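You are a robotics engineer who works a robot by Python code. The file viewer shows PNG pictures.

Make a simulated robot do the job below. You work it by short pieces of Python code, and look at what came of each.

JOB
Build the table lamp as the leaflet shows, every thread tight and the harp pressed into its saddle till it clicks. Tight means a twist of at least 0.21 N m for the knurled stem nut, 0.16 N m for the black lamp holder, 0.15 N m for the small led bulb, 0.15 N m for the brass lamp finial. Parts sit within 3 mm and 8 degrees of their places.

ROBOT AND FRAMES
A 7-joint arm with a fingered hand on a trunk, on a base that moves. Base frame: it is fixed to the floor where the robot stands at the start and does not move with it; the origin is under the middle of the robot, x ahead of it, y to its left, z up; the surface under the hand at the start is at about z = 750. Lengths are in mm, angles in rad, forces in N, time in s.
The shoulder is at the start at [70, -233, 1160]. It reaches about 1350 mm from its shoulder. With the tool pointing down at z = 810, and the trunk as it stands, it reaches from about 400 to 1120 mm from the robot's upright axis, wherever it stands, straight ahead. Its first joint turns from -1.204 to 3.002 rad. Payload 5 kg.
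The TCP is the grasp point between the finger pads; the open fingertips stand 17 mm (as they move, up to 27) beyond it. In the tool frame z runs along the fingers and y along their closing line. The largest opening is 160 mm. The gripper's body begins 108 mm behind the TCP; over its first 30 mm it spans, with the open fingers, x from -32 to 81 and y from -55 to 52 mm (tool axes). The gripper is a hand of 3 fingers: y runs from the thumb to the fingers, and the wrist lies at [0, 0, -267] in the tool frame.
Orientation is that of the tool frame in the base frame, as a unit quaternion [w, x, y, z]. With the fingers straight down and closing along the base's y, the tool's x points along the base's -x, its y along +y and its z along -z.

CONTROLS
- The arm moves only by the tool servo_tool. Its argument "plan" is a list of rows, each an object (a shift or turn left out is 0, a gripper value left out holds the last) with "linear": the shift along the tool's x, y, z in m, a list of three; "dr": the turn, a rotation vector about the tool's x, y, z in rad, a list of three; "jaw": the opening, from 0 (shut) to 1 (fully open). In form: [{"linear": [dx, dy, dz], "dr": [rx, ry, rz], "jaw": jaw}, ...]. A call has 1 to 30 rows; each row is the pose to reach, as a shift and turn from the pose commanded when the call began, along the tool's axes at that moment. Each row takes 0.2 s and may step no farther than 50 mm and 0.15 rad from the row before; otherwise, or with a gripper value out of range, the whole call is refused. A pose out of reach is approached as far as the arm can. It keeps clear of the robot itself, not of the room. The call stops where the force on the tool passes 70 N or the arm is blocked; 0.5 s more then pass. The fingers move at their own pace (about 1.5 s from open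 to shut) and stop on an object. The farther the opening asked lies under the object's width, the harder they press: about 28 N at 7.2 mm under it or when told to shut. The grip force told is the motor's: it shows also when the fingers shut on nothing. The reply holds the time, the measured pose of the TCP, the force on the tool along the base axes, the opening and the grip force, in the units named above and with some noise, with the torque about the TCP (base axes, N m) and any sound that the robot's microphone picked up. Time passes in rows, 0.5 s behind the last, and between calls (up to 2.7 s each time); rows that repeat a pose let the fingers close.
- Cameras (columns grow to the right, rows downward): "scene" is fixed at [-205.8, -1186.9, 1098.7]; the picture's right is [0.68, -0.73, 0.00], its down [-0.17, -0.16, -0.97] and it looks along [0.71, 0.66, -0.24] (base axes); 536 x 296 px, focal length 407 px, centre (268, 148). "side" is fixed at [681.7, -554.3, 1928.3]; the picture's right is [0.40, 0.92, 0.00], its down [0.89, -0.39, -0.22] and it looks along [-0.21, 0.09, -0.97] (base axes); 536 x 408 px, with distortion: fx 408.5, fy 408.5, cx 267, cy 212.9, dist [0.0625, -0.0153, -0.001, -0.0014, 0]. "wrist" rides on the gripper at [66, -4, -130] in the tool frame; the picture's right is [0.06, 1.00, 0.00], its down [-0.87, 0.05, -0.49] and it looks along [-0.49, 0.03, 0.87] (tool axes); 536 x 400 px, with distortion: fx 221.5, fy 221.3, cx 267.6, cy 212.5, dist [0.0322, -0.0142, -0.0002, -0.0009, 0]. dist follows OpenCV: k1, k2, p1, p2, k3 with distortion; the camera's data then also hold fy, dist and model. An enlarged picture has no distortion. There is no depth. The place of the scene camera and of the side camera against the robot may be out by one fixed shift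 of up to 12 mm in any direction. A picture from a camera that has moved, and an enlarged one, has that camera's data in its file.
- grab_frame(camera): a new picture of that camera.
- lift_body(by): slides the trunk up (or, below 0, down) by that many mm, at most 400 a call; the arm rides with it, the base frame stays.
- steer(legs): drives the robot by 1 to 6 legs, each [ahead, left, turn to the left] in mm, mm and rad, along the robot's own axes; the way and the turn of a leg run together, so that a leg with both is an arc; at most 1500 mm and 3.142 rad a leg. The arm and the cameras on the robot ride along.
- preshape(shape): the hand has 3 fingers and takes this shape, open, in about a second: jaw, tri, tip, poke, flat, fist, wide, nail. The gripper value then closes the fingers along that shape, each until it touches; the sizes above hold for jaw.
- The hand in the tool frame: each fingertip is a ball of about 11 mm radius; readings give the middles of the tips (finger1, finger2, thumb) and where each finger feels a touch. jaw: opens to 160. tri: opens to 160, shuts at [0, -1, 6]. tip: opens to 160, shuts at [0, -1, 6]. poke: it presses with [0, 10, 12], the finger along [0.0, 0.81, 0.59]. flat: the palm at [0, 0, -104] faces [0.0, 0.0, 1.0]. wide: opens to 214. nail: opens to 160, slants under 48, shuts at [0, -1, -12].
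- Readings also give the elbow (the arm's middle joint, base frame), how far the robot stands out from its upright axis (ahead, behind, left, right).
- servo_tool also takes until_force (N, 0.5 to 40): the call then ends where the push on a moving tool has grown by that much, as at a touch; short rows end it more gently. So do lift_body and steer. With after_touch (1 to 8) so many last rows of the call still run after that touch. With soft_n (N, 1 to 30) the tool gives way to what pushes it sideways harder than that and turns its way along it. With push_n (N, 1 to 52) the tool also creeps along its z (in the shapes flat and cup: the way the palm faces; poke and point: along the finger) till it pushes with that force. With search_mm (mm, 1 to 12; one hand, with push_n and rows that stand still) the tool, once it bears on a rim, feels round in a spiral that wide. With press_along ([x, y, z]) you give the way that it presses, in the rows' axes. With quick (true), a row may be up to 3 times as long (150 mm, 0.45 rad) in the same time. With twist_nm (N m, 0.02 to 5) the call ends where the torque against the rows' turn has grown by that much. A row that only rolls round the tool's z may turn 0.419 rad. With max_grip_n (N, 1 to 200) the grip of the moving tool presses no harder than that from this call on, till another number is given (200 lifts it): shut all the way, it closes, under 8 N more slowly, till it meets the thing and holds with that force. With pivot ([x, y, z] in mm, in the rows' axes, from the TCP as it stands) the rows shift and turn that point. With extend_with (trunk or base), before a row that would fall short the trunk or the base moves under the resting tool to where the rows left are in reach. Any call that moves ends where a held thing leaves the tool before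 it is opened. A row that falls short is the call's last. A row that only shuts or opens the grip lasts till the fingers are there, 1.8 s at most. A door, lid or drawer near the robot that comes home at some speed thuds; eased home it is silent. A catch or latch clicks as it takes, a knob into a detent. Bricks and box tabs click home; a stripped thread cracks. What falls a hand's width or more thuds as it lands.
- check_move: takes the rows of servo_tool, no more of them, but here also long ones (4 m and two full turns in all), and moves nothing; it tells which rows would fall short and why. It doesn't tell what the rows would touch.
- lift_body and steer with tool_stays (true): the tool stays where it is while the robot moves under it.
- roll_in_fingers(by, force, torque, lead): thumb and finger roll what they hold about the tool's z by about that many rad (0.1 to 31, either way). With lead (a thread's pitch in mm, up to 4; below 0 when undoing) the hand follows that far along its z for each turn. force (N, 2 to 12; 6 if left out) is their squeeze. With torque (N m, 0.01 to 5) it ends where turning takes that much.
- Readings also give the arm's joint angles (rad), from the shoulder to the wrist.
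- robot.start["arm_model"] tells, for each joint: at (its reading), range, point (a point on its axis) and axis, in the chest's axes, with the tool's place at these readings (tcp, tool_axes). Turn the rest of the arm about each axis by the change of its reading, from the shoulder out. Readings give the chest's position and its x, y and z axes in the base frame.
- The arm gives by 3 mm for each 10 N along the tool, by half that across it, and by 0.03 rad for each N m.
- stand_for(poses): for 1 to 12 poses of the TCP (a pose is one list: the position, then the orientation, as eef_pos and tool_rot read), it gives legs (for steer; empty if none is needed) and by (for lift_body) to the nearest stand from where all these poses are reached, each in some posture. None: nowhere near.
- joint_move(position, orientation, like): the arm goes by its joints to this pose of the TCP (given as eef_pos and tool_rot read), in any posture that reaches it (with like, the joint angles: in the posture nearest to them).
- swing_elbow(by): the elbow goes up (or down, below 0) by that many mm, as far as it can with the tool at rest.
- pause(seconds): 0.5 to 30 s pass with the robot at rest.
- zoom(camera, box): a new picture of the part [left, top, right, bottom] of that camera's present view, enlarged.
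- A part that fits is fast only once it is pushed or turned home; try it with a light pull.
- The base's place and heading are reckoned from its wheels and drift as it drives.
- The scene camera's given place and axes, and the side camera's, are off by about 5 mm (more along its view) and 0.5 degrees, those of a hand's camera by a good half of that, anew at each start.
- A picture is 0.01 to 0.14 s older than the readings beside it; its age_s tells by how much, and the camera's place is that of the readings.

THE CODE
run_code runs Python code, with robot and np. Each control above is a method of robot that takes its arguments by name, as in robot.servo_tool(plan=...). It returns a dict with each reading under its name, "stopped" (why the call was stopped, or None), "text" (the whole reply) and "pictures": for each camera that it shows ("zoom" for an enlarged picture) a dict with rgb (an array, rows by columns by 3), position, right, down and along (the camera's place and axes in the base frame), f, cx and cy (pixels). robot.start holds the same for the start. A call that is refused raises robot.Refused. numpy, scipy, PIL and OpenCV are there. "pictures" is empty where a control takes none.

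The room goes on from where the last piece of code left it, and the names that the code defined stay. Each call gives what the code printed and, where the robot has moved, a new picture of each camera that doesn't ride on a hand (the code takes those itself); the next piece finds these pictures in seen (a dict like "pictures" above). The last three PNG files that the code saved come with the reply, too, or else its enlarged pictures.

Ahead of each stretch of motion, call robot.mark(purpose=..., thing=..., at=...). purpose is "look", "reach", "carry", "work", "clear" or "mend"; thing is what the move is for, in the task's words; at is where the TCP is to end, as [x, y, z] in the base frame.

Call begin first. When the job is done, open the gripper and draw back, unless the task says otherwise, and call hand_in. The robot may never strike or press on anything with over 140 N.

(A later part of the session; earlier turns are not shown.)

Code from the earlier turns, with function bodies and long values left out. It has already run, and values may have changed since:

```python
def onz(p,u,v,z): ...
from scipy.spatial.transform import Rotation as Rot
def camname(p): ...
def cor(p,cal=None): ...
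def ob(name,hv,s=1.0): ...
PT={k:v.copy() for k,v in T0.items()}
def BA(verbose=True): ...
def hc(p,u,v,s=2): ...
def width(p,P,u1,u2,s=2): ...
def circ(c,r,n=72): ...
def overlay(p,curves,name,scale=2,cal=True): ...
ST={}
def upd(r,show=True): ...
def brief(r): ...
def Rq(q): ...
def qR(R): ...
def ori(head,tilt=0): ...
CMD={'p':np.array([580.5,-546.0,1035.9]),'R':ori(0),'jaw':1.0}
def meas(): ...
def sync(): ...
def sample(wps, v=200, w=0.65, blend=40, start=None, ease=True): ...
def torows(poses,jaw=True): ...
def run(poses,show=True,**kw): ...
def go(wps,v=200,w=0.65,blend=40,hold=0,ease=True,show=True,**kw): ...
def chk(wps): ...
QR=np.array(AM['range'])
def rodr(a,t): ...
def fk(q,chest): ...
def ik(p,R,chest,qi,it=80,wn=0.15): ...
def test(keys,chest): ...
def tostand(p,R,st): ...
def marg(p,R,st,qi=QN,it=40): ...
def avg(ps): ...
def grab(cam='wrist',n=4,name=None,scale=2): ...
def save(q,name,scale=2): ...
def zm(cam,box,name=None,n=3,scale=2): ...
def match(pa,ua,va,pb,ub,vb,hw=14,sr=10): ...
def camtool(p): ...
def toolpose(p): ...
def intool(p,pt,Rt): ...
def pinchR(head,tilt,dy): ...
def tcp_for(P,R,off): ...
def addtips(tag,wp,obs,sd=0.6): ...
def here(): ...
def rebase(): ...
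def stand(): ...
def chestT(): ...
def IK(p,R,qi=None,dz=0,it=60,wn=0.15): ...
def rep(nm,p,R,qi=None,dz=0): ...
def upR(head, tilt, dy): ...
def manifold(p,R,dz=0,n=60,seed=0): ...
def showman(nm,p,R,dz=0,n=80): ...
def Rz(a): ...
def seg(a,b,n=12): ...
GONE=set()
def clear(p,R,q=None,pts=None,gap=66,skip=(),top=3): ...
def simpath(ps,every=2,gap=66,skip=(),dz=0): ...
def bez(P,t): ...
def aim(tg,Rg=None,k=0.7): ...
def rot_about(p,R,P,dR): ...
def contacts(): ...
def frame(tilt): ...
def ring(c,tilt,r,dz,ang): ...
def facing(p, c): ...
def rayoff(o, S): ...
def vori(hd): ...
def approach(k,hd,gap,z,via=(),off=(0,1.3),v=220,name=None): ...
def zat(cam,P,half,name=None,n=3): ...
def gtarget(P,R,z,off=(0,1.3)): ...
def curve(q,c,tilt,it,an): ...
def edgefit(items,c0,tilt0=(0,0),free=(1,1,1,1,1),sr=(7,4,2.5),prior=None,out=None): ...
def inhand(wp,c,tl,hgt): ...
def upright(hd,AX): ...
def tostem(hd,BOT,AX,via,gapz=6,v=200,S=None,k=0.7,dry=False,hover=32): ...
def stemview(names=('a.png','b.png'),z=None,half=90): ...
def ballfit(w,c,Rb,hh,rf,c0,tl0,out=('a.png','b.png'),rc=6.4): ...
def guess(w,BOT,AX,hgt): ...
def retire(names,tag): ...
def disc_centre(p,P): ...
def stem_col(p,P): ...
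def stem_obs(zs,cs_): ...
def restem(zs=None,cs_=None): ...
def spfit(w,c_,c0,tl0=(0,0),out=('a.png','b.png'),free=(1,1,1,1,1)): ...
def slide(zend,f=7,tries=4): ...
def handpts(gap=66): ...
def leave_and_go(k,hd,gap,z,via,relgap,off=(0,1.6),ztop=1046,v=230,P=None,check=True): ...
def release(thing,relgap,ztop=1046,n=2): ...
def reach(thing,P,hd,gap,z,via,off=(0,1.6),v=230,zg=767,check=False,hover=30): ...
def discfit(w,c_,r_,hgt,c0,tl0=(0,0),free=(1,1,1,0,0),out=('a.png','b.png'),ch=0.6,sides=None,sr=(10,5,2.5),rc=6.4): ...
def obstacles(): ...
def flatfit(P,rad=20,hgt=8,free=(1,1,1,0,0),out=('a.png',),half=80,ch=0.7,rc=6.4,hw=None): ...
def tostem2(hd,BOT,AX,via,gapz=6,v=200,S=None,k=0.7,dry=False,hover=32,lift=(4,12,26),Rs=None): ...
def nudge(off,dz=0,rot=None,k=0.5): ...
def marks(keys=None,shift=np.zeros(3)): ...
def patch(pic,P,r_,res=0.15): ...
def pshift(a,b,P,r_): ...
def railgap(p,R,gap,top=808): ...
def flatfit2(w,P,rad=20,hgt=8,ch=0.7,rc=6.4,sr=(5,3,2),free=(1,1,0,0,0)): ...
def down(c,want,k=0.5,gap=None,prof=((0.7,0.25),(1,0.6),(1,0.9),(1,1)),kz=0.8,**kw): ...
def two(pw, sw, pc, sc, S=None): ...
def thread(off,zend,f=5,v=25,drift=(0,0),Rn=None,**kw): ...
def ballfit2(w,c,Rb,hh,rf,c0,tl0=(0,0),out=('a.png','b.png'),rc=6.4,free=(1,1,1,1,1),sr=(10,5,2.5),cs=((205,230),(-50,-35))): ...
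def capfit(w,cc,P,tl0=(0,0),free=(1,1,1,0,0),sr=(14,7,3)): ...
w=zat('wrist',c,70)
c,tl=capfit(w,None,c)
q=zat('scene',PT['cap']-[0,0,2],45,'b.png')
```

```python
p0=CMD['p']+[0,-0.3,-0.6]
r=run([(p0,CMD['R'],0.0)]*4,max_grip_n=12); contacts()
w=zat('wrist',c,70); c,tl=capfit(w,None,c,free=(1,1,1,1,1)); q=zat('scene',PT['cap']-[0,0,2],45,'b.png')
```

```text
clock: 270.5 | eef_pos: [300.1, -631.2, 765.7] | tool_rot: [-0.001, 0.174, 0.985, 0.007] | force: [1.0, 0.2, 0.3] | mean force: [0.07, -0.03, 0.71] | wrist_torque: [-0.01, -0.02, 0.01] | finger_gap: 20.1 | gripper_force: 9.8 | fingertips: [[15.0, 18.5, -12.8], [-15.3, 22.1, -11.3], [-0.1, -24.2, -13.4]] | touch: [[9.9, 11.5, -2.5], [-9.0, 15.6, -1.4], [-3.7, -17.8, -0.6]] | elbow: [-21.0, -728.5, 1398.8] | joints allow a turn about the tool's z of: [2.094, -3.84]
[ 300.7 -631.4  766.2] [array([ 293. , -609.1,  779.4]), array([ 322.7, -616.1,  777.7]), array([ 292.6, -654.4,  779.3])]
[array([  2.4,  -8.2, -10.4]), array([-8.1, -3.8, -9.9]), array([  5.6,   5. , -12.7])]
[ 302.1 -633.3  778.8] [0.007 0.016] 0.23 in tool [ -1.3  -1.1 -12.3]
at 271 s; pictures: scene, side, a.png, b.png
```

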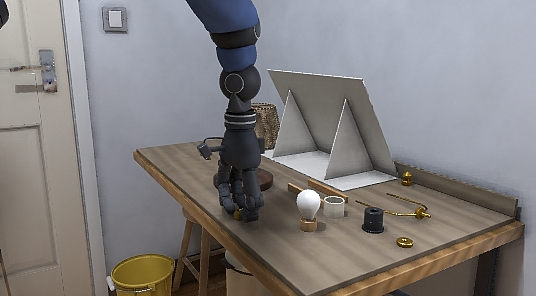

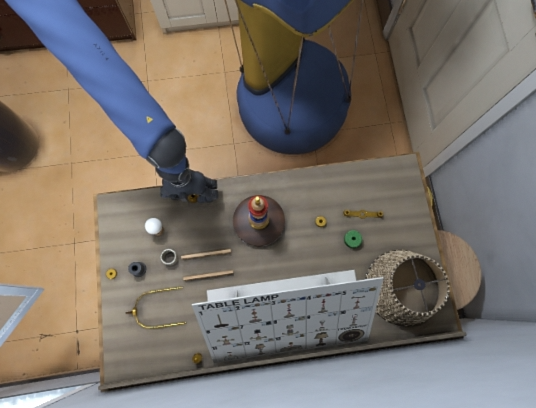

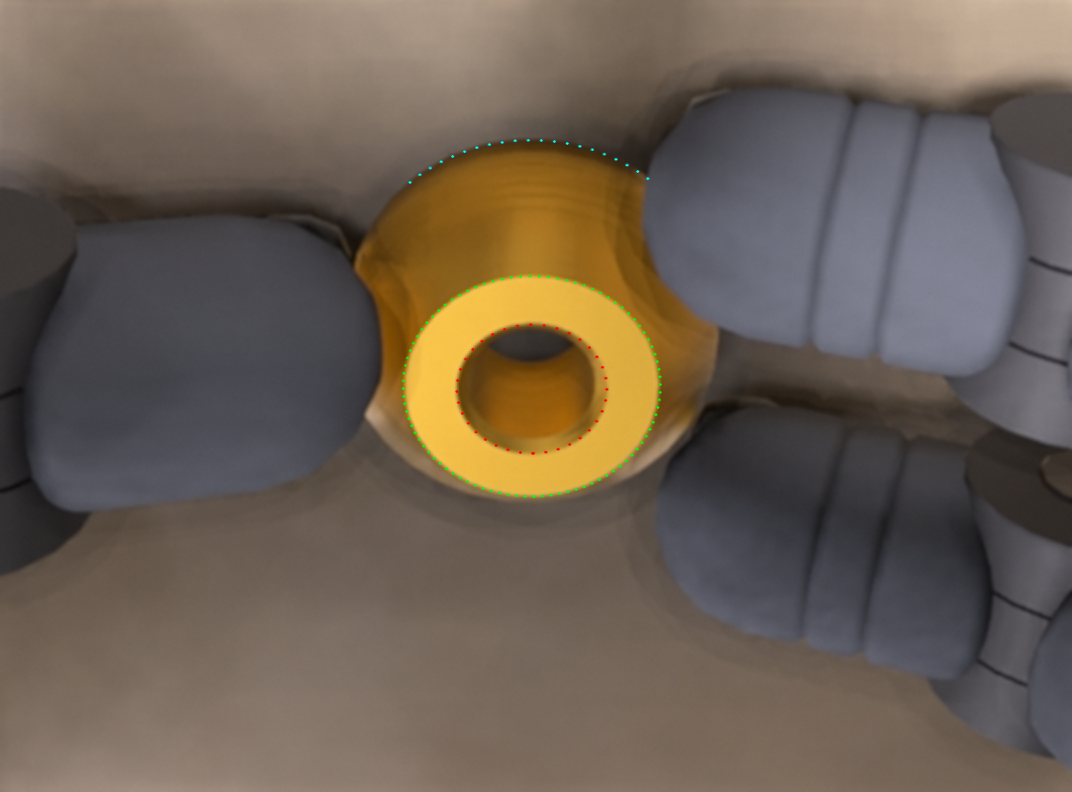

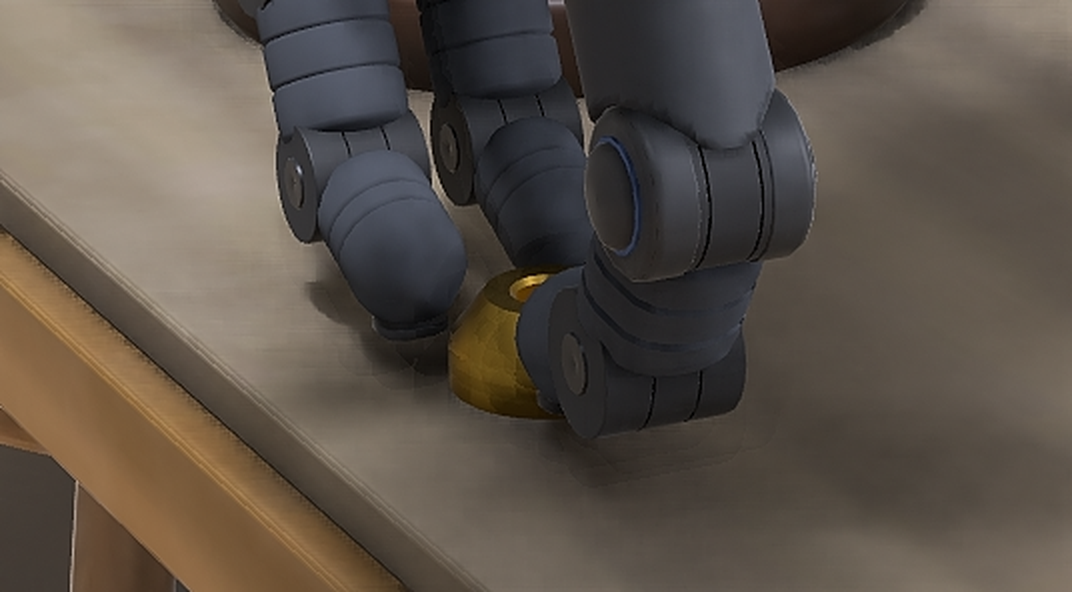

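```python
GONE.add('cap')
p,Rh=toolpose(w); AX=Rh.T@np.array([0,0,1.]); BOT=Rh.T@(c-[0,0,15.6]-p); print(BOT,AX); p0=CMD['p'].copy()
ps,tg=tostem2(-20,BOT,AX,[p0+[12,0,100],[375,-570,1058]],lift=(2,7,17),k=0.2,gapz=5,v=180)
robot.mark(purpose='carry',thing='brass cap',at=[446,-483,981])
r=run(ps,max_grip_n=14)
w,cc=stemview(z=1030,half=70)
c,tl=capfit(w,cc,*guess(w,BOT,AX,15.6),free=(1,1,1,1,1),sr=(10,5,2.5)); print(inhand(w,c,tl,15.6),c-15.6*frame(tl)[:,2]-PT['stem1'],here()[0]-CMD['p'])
```

```text
[-1.42892333 -1.2890245   3.3397219 ] [ 0.00567158  0.01295372 -0.99990001]
clock: 275.5 | eef_pos: [445.9, -483.3, 1028.6] | tool_rot: [-0.001, 0.174, 0.985, 0.007] | force: [-1.0, -1.5, 0.3] | wrist_torque: [-0.03, 0.01, 0.01] | finger_gap: 18.7 | gripper_force: 13.9 | fingertips: [[14.9, 17.3, -10.7], [-15.3, 22.1, -11.3], [-0.2, -24.7, -11.7]] | touch: [[8.9, 10.3, -2.0], [-8.8, 15.0, -1.1], [-4.0, -17.8, -0.8]] | elbow: [56.2, -655.8, 1498.4] | joints allow a turn about the tool's z of: [1.745, -4.189]
[ 447.7 -484.8 1040.9] [-0.017  0.039] 0.48 in tool [ -1.   -1.  -12.5]
(array([-0.62488117, -1.67544777,  3.06919454]), array([-0.02365046,  0.04073259, -0.99889014])) [ 0.94611334 -1.6709942   6.51878083] [ 1.07388719 -1.19569711  1.34098578]
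at 275 s; pictures: scene, side, a.png, b.png
```

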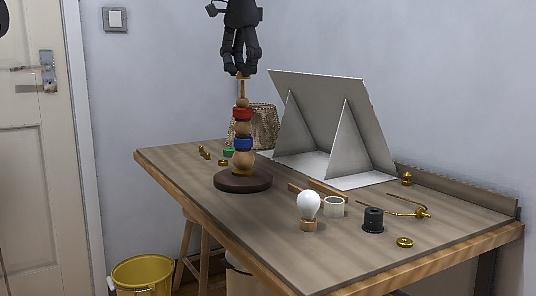

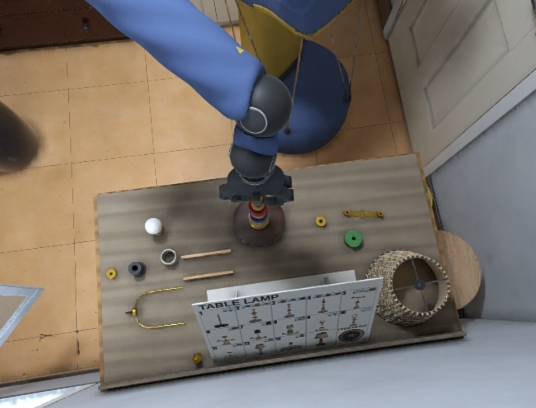

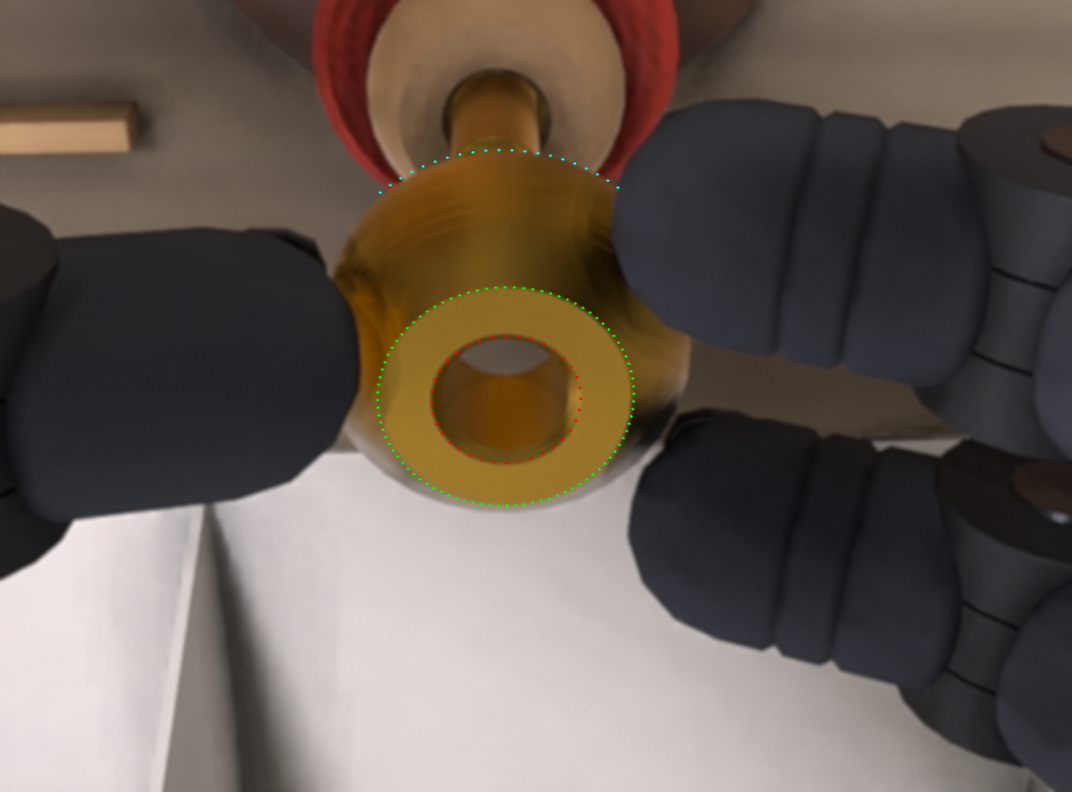

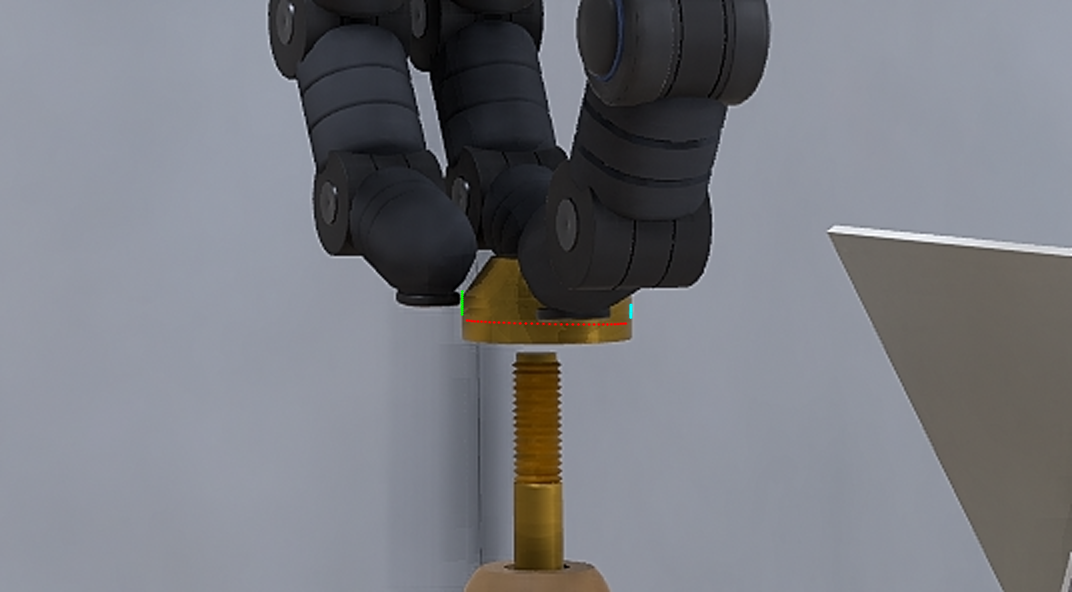

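```python
c,tl=capfit(w,None,np.array([448,-485,1037.5]),free=(1,1,0,0,0))
off=two(c,hc(w,496,145),hc(cc,547.5,340),hc(cc,537,355))
print(onz(*hc(cc,537,566),0) if 0 else '', 'ball top z',1018.8-(567-353)/5.15)
p0=CMD['p']-off*0.85
r=run([(p0,CMD['R'],0.0)])
w,cc=stemview(z=1030,half=70)
```

```text
[ 449.4 -485.3 1037.5] [0. 0.] 0.48 in tool [-2.9 -1.  -9.1]
per camera [-0.81  2.11] off [ 2.87 -0.01]
 ball top z 977.2466019417475
clock: 276.1 | eef_pos: [442.5, -482.3, 1026.4] | tool_rot: [-0.001, 0.174, 0.985, 0.007] | force: [-0.4, 0.0, -0.6] | wrist_torque: [-0.02, -0.04, -0.01] | finger_gap: 18.7 | gripper_force: 13.8 | fingertips: [[14.9, 17.3, -10.7], [-15.3, 22.1, -11.3], [-0.2, -24.7, -11.7]] | touch: [[9.0, 10.5, -1.3], [-9.2, 15.1, -1.7], [-4.8, -18.2, -0.9]] | elbow: [53.0, -657.7, 1501.0] | joints allow a turn about the tool's z of: [1.745, -4.189]
at 276 s; pictures: scene, side, a.png, b.png
```

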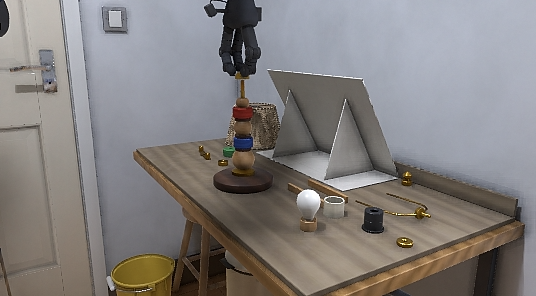

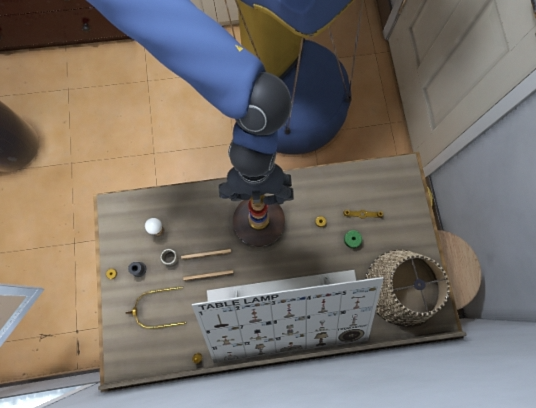

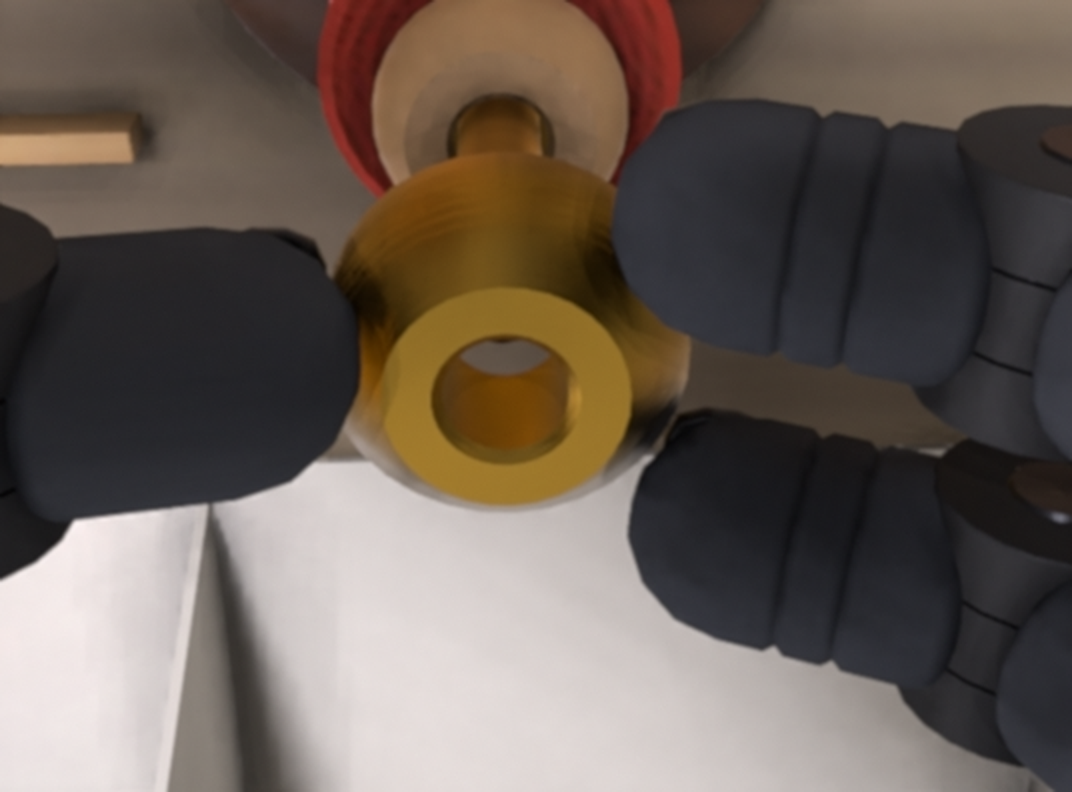

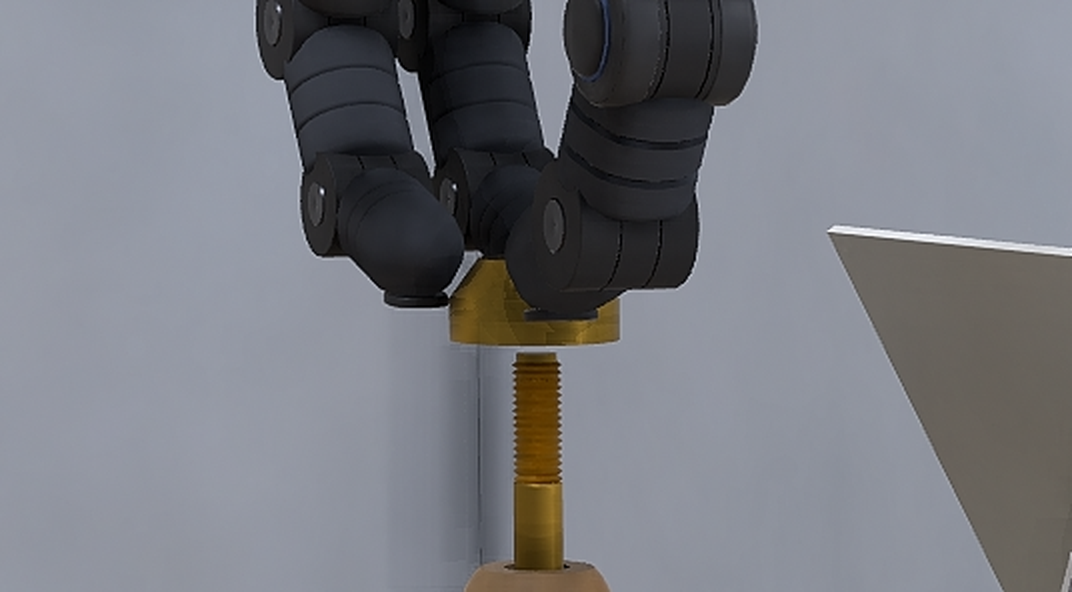

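```python
r=thread(np.array([-0.1,0.25,0]),984,f=4)
q=zat('scene',[446,-483,995],45,'b.png')
```

```text
clock: 277.9 | eef_pos: [442.9, -482.4, 1014.8] | tool_rot: [-0.002, 0.174, 0.985, 0.008] | force: [2.8, -1.3, -0.8] | wrist_torque: [-0.01, 0.03, -0.02] | finger_gap: 18.5 | gripper_force: 14.0 | fingertips: [[14.9, 17.3, -10.7], [-15.3, 22.1, -11.3], [-0.2, -24.7, -11.7]] | touch: [[9.6, 9.9, -2.2], [-8.6, 14.9, -1.0], [-3.8, -17.8, -1.6]] | elbow: [53.5, -662.8, 1494.0] | joints allow a turn about the tool's z of: [1.745, -4.189] | stopped in row 7: the force on the tool changed by as much as was asked; the commanded pose now lies on the row's line, as far along as the tool got
[ 442.95174158 -482.61188074 1015.04686279]
at 278 s; pictures: scene, side, b.png
```

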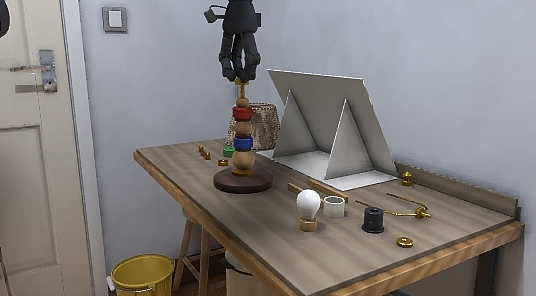

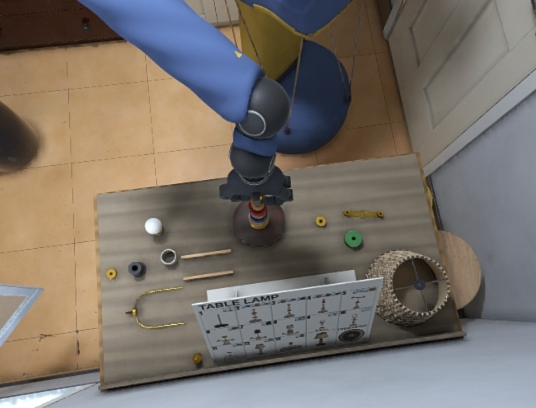

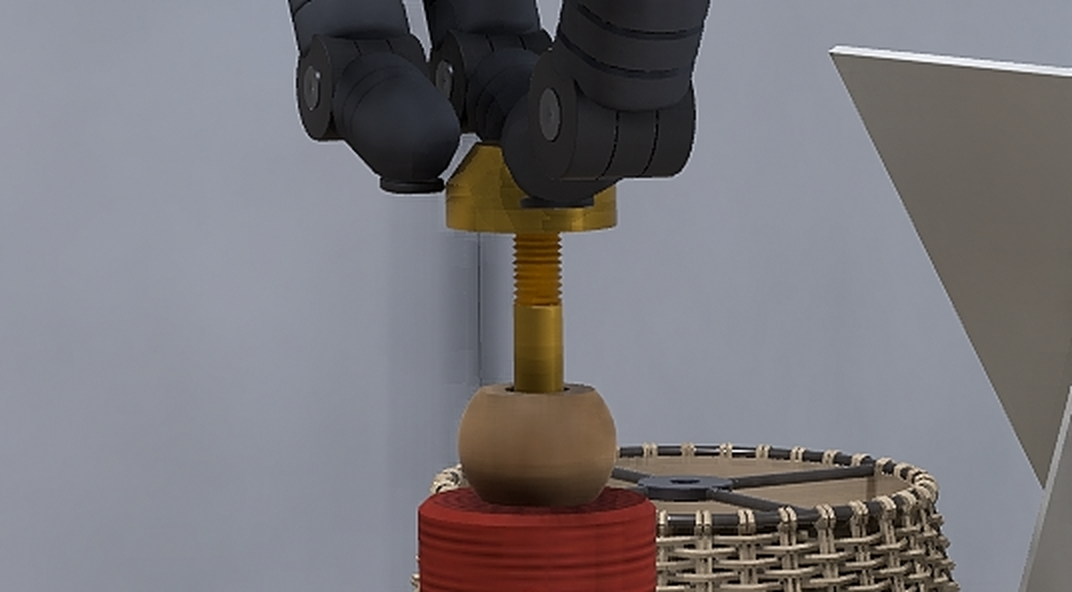

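```python
slide(984,f=5)
q=zat('scene',[446,-483,995],45,'b.png')
qs=zat('side',(PT['sad1']+PT['sad2'])/2,45,'c.png')
```

```text
clock: 279.7 | eef_pos: [443.4, -483.2, 982.9] | tool_rot: [-0.002, 0.174, 0.985, 0.006] | force: [-0.5, -1.0, 1.4] | wrist_torque: [0.01, 0.03, 0.01] | finger_gap: 18.6 | gripper_force: 13.9 | fingertips: [[15.1, 18.0, -11.3], [-15.3, 22.1, -11.3], [0.5, -24.8, -12.0]] | touch: [[9.2, 10.8, -1.7], [-9.6, 14.8, -0.6], [-3.8, -17.2, -1.2]] | elbow: [70.7, -671.5, 1479.6] | joints allow a turn about the tool's z of: [1.745, -4.189]
[ 444.10330076 -482.64616423  983.35478652]
at 280 s; pictures: scene, side, b.png, c.png
```

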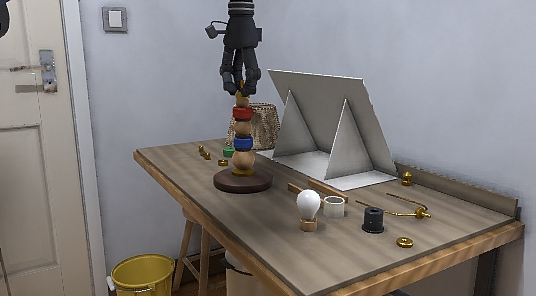

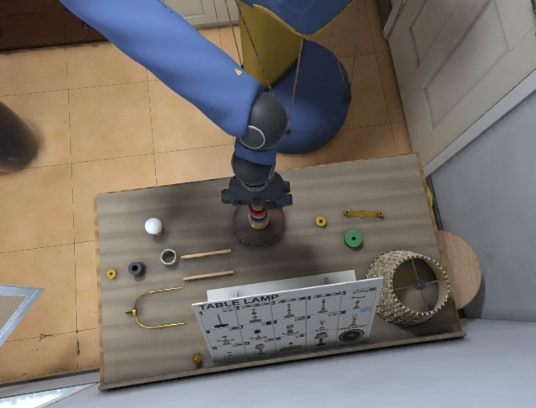

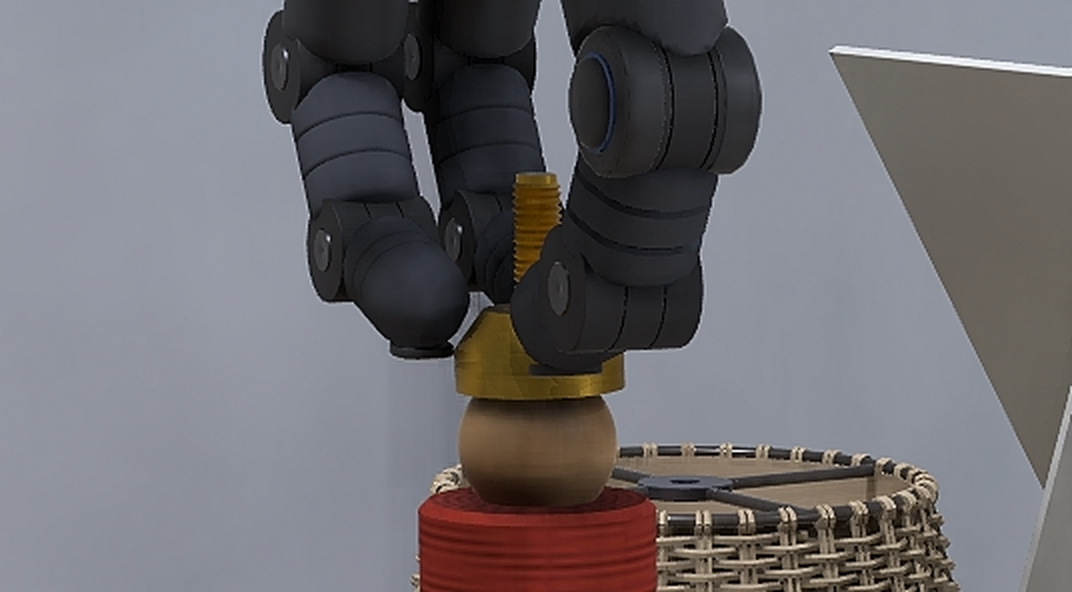

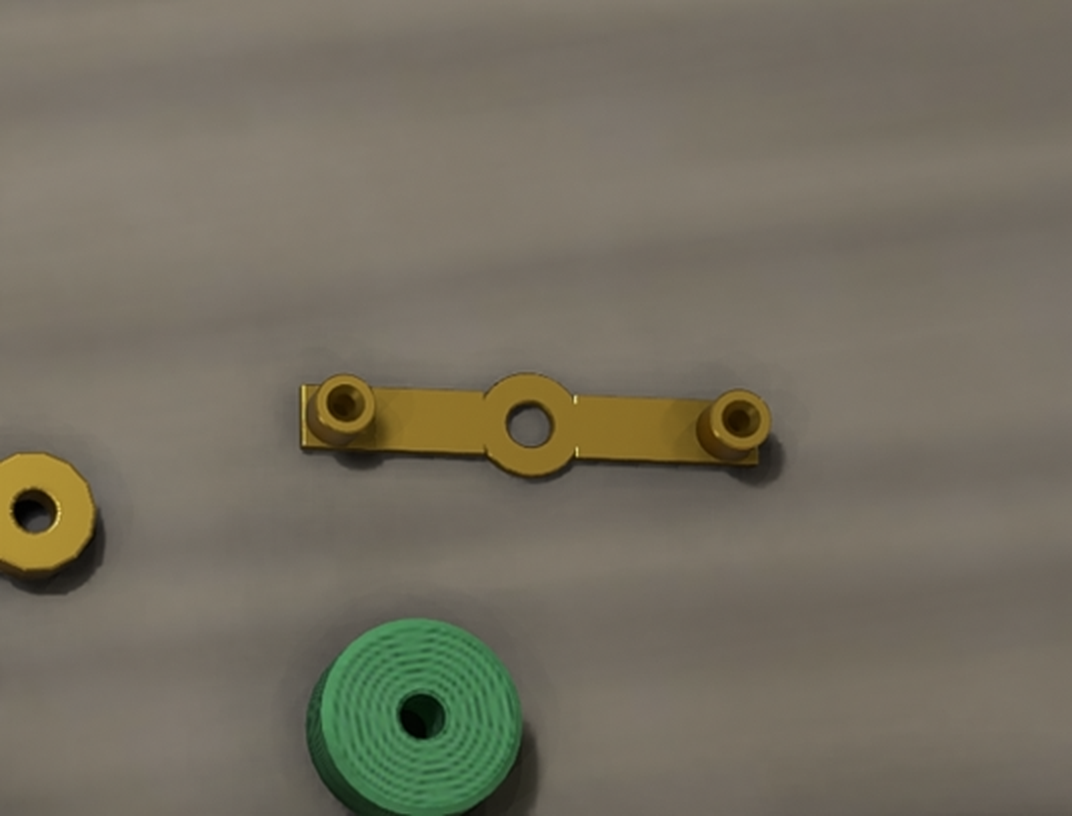

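```python
q=zm('side',[190,270,390,370],None,n=4); save(q,'a.png',3)
q1=zm('side',[205,310,295,375],None,n=4); save(q1,'b.png',2)
q2=zm('side',[285,295,385,365],None,n=4); save(q2,'c.png',2)
```

```text
at 280 s; pictures: a.png, b.png, c.png
```

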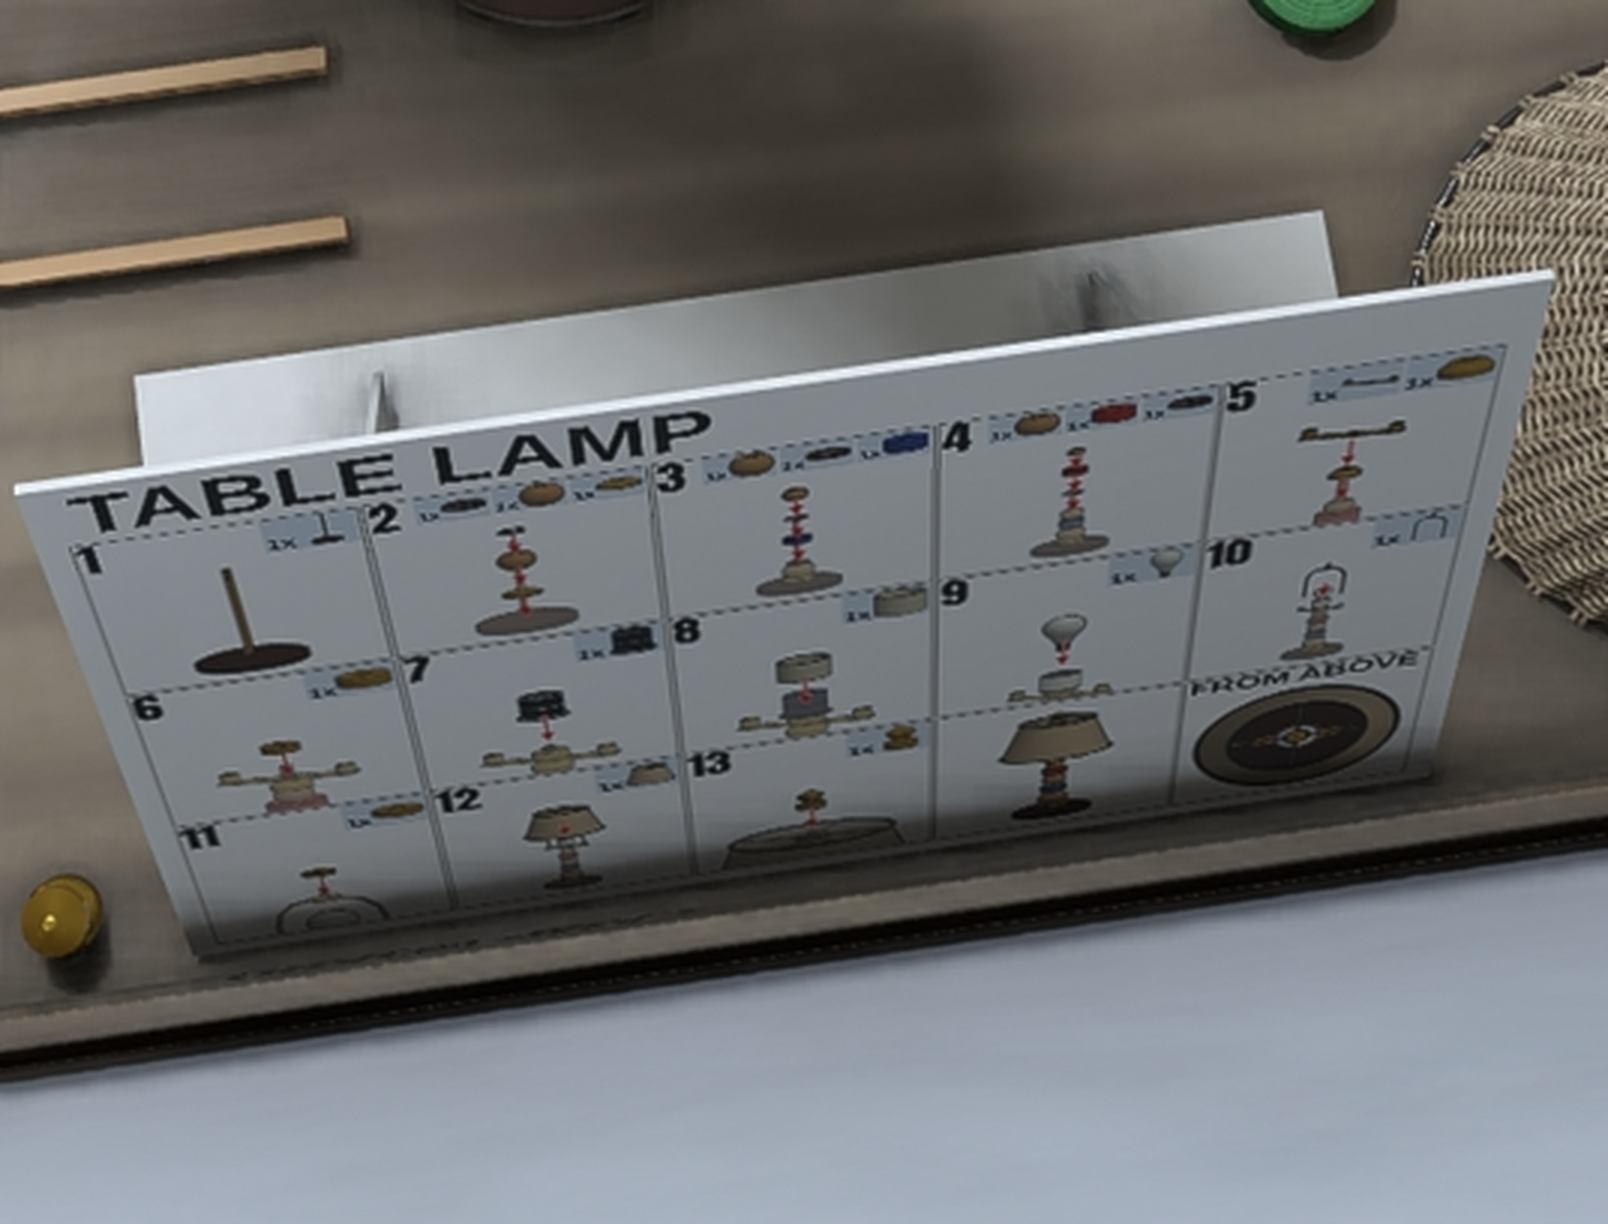

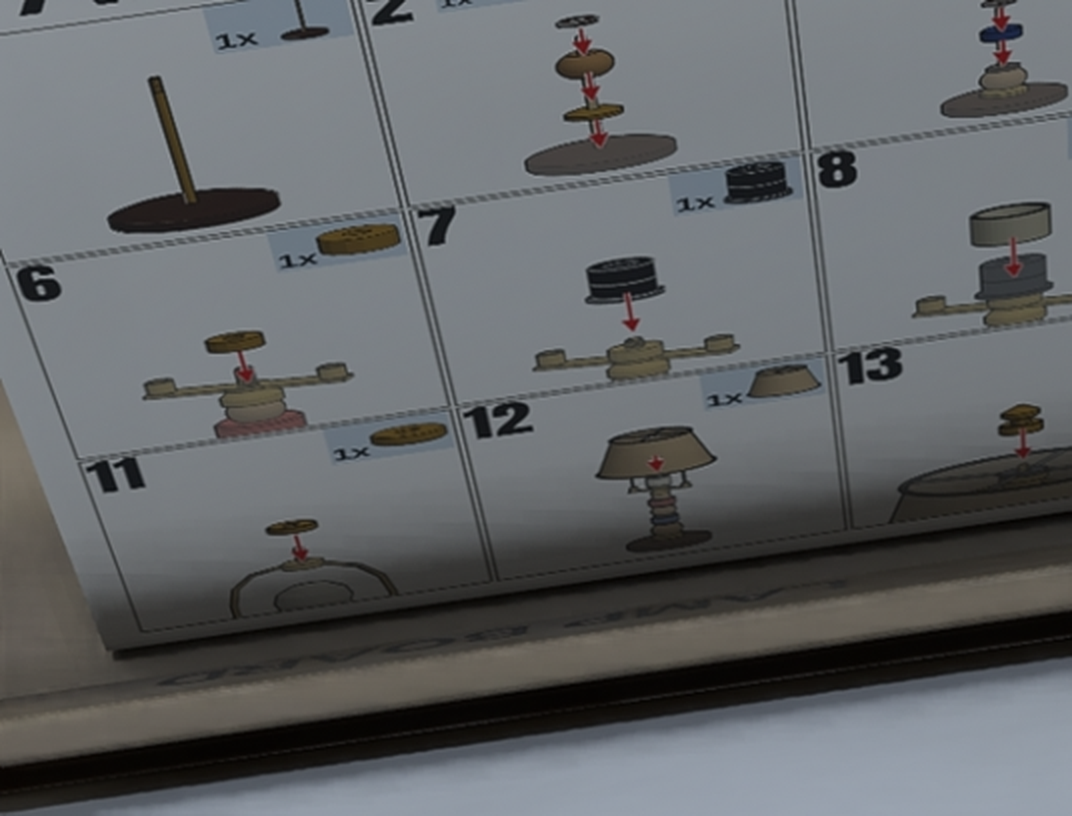

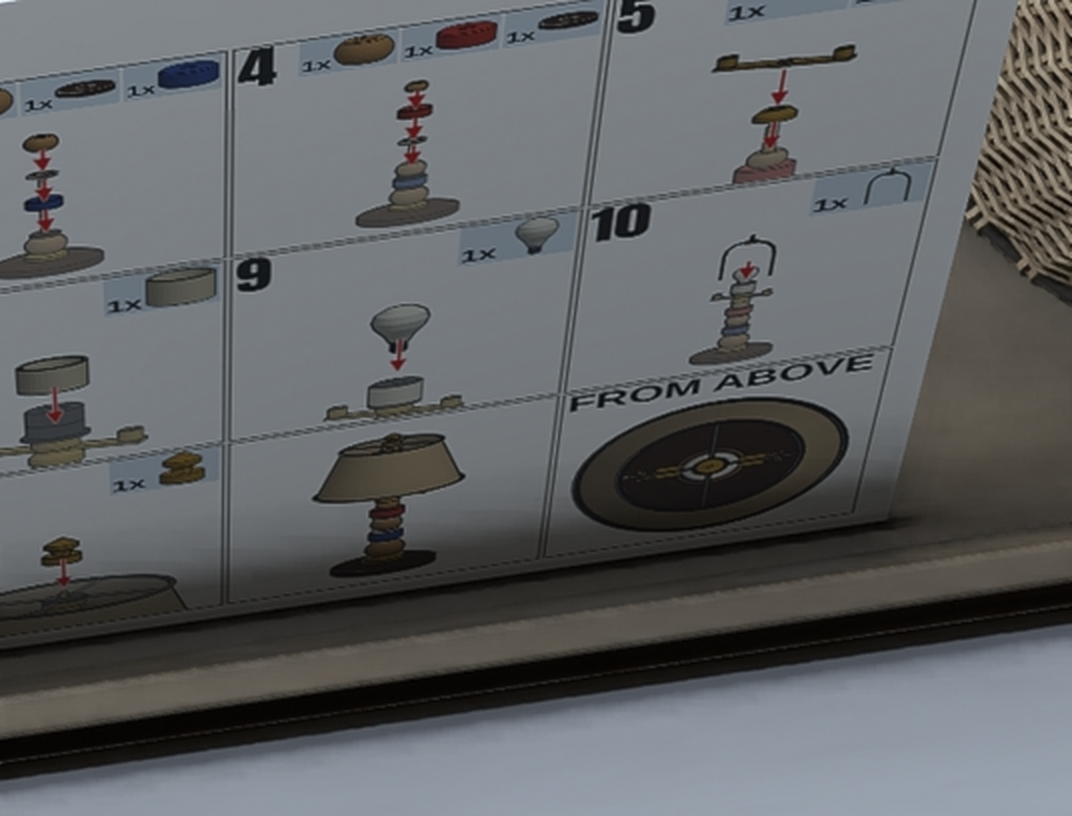

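```python
def side_ori(hz,up=1,pitch=0):
    z=np.array([np.cos(np.radians(hz)),np.sin(np.radians(hz)),0]); y=np.array([0,0,1.0*up]); R=np.stack([np.cross(y,z),y,z],1)
    return Rot.from_rotvec(np.cross([0,0,1.],z)*np.radians(pitch)).as_matrix()@R
rng=np.random.default_rng(0)
def best(P,R,dz=0,n=14):
    out=[]
    for i in range(n):
        qi=np.array(ST['joint angles']) if i==0 else rng.uniform(QR[:,0],QR[:,1])*0.7+0.3*QR.mean(1)
        q,e,pts=IK(P,R,qi,dz=dz,it=50); m=np.minimum(q-QR[:,0],QR[:,1]-q)
        if e<2: out.append((round(m.min(),2),m.argmin()+1,q.round(1),pts[3].round(0)))
    out.sort(key=lambda a:-a[0]); return out
for up in(1,-1):
  for hz in(-105,-75,-45,-15,15,45,75):
    for dz in(0,200):
        o=best([446,-483,1150],side_ori(hz,up),dz,8); print(up,hz,dz,o[0] if o else None)
```

```text
1 -105 0 (np.float64(0.24), np.int64(2), array([ 1.3, -0.2, -0.1,  2.1,  1.2,  0.6, -1. ]), array([315.,  59., 825.]))
1 -105 200 (np.float64(0.39), np.int64(2), array([ 2.5, -0. ,  2. ,  2. , -1. ,  0.6, -1.2]), array([ 430.,   27., 1544.]))
1 -75 0 (np.float64(0.11), np.int64(4), array([ 1.2, -0.1, -0.3,  2.4,  1.3, -0. , -1.2]), array([282., -11., 749.]))
1 -75 200 (np.float64(0.2), np.int64(2), array([ 0.8, -0.2, -0.2,  2.3,  1.2,  0. , -0.7]), array([ 76., -21., 847.]))
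1 -45 0 None
1 -45 200 (np.float64(0.01), np.int64(4), array([ 0.5, -0.1, -0.2,  2.5,  0.9, -0.6, -0.4]), array([ -56., -136.,  804.]))
1 -15 0 None
1 -15 200 (np.float64(0.0), np.int64(4), array([ 0.2,  0. ,  0.4,  2.5, -0.4, -0.6,  0.9]), array([-183., -297.,  821.]))
1 15 0 (np.float64(0.07), np.int64(4), array([-0. ,  0.7,  0.9,  2.4, -1. , -0.1,  1.9]), array([ -95., -628.,  774.]))
1 15 200 (np.float64(0.19), np.int64(4), array([ 0.1,  0.2,  0.7,  2.3, -1. , -0. ,  1.3]), array([-151., -417.,  844.]))
1 45 0 (np.float64(0.38), np.int64(4), array([-0.2,  0.8,  0.9,  2.1, -1. ,  0.5,  1.7]), array([-103., -674.,  831.]))
1 45 200 (np.float64(0.47), np.int64(4), array([-0.2,  0.5,  0.6,  2. , -1. ,  0.5,  1.3]), array([-182., -598.,  966.]))
1 75 0 (np.float64(0.49), np.int64(5), array([-0.4,  1. ,  0.8,  1.8, -1. ,  1.1,  1.4]), array([ -62., -745.,  955.]))
1 75 200 (np.float64(0.62), np.int64(5), array([-0.5,  0.9,  0.5,  1.8, -0.8,  1.1,  1.1]), array([-112., -743., 1160.]))
-1 -105 0 (np.float64(0.21), np.int64(2), array([ 2.7, -0.2,  1.8,  2.1, -1. ,  0.6,  1.7]), array([ 321.,   82., 1466.]))
-1 -105 200 (np.float64(0.13), np.int64(2), array([ 1.1, -0.3,  0.1,  2. ,  1.2,  0.6,  2.5]), array([209.,  71., 948.]))
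-1 -75 0 (np.float64(0.11), np.int64(4), array([ 1.2, -0.2, -0.2,  2.4,  1.1, -0. ,  1.9]), array([267.,  61., 782.]))
-1 -75 200 (np.float64(0.22), np.int64(4), array([ 2.4, -0.2,  2. ,  2.3, -0.9,  0. ,  2.3]), array([ 392.,  113., 1495.]))
-1 -45 0 None
-1 -45 200 (np.float64(0.01), np.int64(4), array([ 0.4, -0. , -0.3,  2.5,  1. , -0.6,  2.7]), array([ -59., -195.,  798.]))
-1 -15 0 None
-1 -15 200 (np.float64(0.0), np.int64(4), array([ 0.1,  0.1,  0.4,  2.5, -0.4, -0.6, -2.2]), array([-199., -318.,  828.]))
-1 15 0 (np.float64(0.07), np.int64(4), array([-0. ,  0.7,  0.9,  2.4, -1. , -0.1, -1.3]), array([ -98., -629.,  776.]))
-1 15 200 (np.float64(0.18), np.int64(4), array([-0.9,  0.7,  0.2,  2.3,  0.3, -0. , -1.7]), array([-296., -709., 1244.]))
-1 45 0 (np.float64(0.38), np.int64(4), array([-0.1,  0.8,  0.9,  2.1, -1. ,  0.5, -1.5]), array([ -82., -666.,  817.]))
-1 45 200 (np.float64(0.47), np.int64(4), array([-0.2,  0.6,  0.6,  2. , -0.8,  0.6, -1.9]), array([-204., -618.,  995.]))
-1 75 0 (np.float64(0.45), np.int64(5), array([-0.3,  1. ,  0.8,  1.8, -1. ,  1.1, -1.7]), array([ -55., -742.,  946.]))
-1 75 200 None
at 280 s; pictures: none, as the robot has not moved
```

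```python
r=release('brass cap',32,ztop=1042)
A_=onz(*hc(qs,345,403),780); B_=onz(*hc(qs,741,418),780); Cc=onz(*hc(qs,530,424),765.3); print(A_,B_,Cc,np.linalg.norm(A_-B_))
ub=(B_-A_)/np.linalg.norm(B_-A_); hdS=np.degrees(np.arctan2(ub[1],ub[0])); print(hdS)
for nm,uv in dict(a=(302,385),b=(302,448),c=(758,463),ringtop=(530,373),ringbot=(530,476),hl=(506,424),hr=(554,424)).items(): print(nm,((onz(*hc(qs,*uv),765.3)-Cc)@np.stack([ub,np.cross([0,0,1],ub)],1)).round(1))
PT['sadc']=Cc
R=vori(hdS); g=np.r_[(Cc-R@np.array([17,-2,0]))[:2],764]; print(g,clear(g,R,gap=26,skip=('saddle',),top=4))
ps=sample([([452,-400,1040],None,30),([530,-220,900],R,26),(np.r_[g[:2],820],R,26),(np.r_[g[:2],788],R,26)],v=230,w=0.7,blend=60); ps+=[ps[-1]]
simpath(ps,3); print(robot.check_move(plan=torows(ps,False))['text'])
```

```text
clock: 282.0 | eef_pos: [443.6, -482.8, 1040.6] | tool_rot: [-0.001, 0.174, 0.985, 0.007] | force: [0.7, -0.6, 0.5] | wrist_torque: [-0.01, 0.0, 0.0] | finger_gap: 31.6 | gripper_force: 0.0 | fingertips: [[15.1, 26.3, -12.8], [-15.4, 27.2, -12.0], [0.3, -28.2, -12.5]] | elbow: [46.3, -656.2, 1503.3] | joints allow a turn about the tool's z of: [1.745, -4.189]
[ 525.51630026 -240.72560583  780.        ] [ 566.86463346 -154.15781492  780.        ] [ 546.26307607 -197.20925261  765.3       ] 95.93574454871005
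64.46894252476
a [-55.9   7.7]
b [-56.   -8.2]
c [55.7 -7.6]
ringtop [ 0.2 12.9]
ringbot [ -0.2 -13.1]
hl [-5.9 -0.2]
hr [5.9 0.2]
[ 551.78555325 -181.00735562  764.        ] [(1, 'table'), (15, 'green'), (57, 'shade'), (109, 'nut')]
0 [ 446. -459. 1041.] e0 m0.16 j5 [ 0.9  2.2 -1.1  2.1 -1.3  0.5  1.5] [  78. -692. 1444.] [(18, 'stem'), (191, 'leaflet'), (250, 'strut0.8')]
3 [ 463. -374. 1020.] e0 m0.30 j2 [ 0.7  2.3 -0.9  2.1 -1.1  0.5  1.5] [ 135. -647. 1483.] [(40, 'stem'), (205, 'leaflet'), (240, 'strut0.8')]
6 [ 484. -326.  982.] e0 m0.32 j2 [ 0.5  2.2 -0.7  2.1 -1.1  0.5  1.2] [ 193. -623. 1478.] [(89, 'stem'), (171, 'leaflet'), (208, 'nut')]
9 [ 505. -278.  945.] e0 m0.32 j2 [ 0.3  2.3 -0.6  2.1 -1.   0.4  0.9] [ 251. -592. 1467.] [(147, 'leaflet'), (148, 'stem'), (165, 'saddle')]
12 [ 526. -229.  906.] e0 m0.29 j2 [ 0.   2.3 -0.4  2.1 -1.   0.4  0.6] [ 308. -554. 1451.] [(121, 'green'), (124, 'saddle'), (130, 'shade')]
15 [ 552. -181.  807.] e0 m0.27 j2 [-0.3  2.3 -0.3  2.  -0.9  0.2  0.6] [ 385. -507. 1392.] [(33, 'green'), (35, 'saddle'), (44, 'table')]
17 [ 552. -181.  788.] e0 m0.30 j2 [-0.3  2.3 -0.2  2.  -0.9  0.2  0.6] [ 393. -513. 1369.] [(20, 'saddle'), (21, 'green'), (25, 'table')]
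every row is in reach
fingertips at the last pose, as now bent (base frame): [[524.0, -183.0, 800.0], [536.0, -156.0, 800.0], [580.0, -194.0, 800.0]]
at 282 s; pictures: scene, side
```

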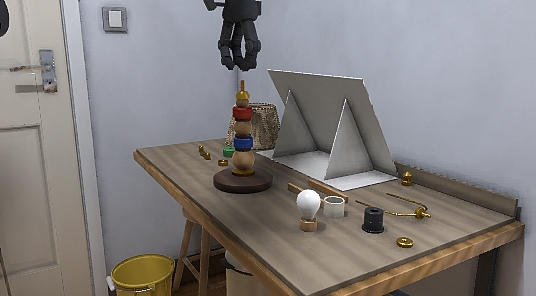

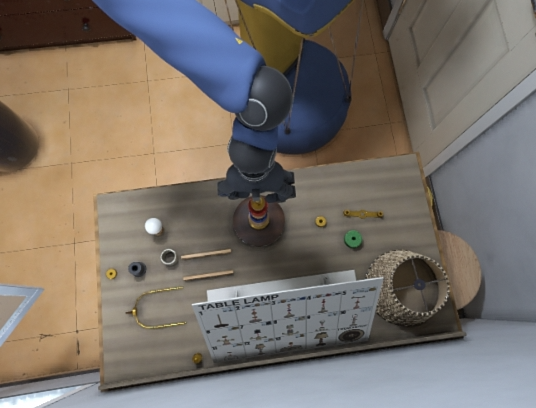

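```python
g=np.r_[(Cc-R@np.array([18,-2.5,0]))[:2],764]
p,Rh=here(); CMD['p']=CMD['p']+0.6*(p-CMD['p']); CMD['R']=Rh
ps=sample([([452,-400,1040],None,30),([530,-220,900],R,26),(np.r_[g[:2],820],R,26),(np.r_[g[:2],786],R,26)],v=230,w=0.7,blend=60); ps+=[ps[-1]]*2
robot.mark(purpose='reach',thing='saddle',at=[float(g[0]),float(g[1]),763.5])
r=run(ps); print(here()[0]-ps[-1][0])
w=zat('wrist',Cc+ub*5,130,'a.png'); q=zat('scene',Cc+[0,0,10],45,'b.png')
```

```text
clock: 286.1 | eef_pos: [551.7, -176.4, 788.0] | tool_rot: [-0.004, -0.533, 0.846, 0.006] | force: [0.7, -0.1, 0.1] | mean force: [0.23, 0.33, -0.26] | wrist_torque: [0.01, -0.01, -0.03] | finger_gap: 27.2 | gripper_force: 0.1 | fingertips: [[15.0, 23.8, -12.1], [-14.8, 22.9, -11.8], [0.7, -24.3, -13.6]] | elbow: [385.1, -453.6, 1437.9] | joints allow a turn about the tool's z of: [2.793, -3.316]
[0.04333835 4.27961739 3.26547788]
at 286 s; pictures: scene, side, a.png, b.png
```

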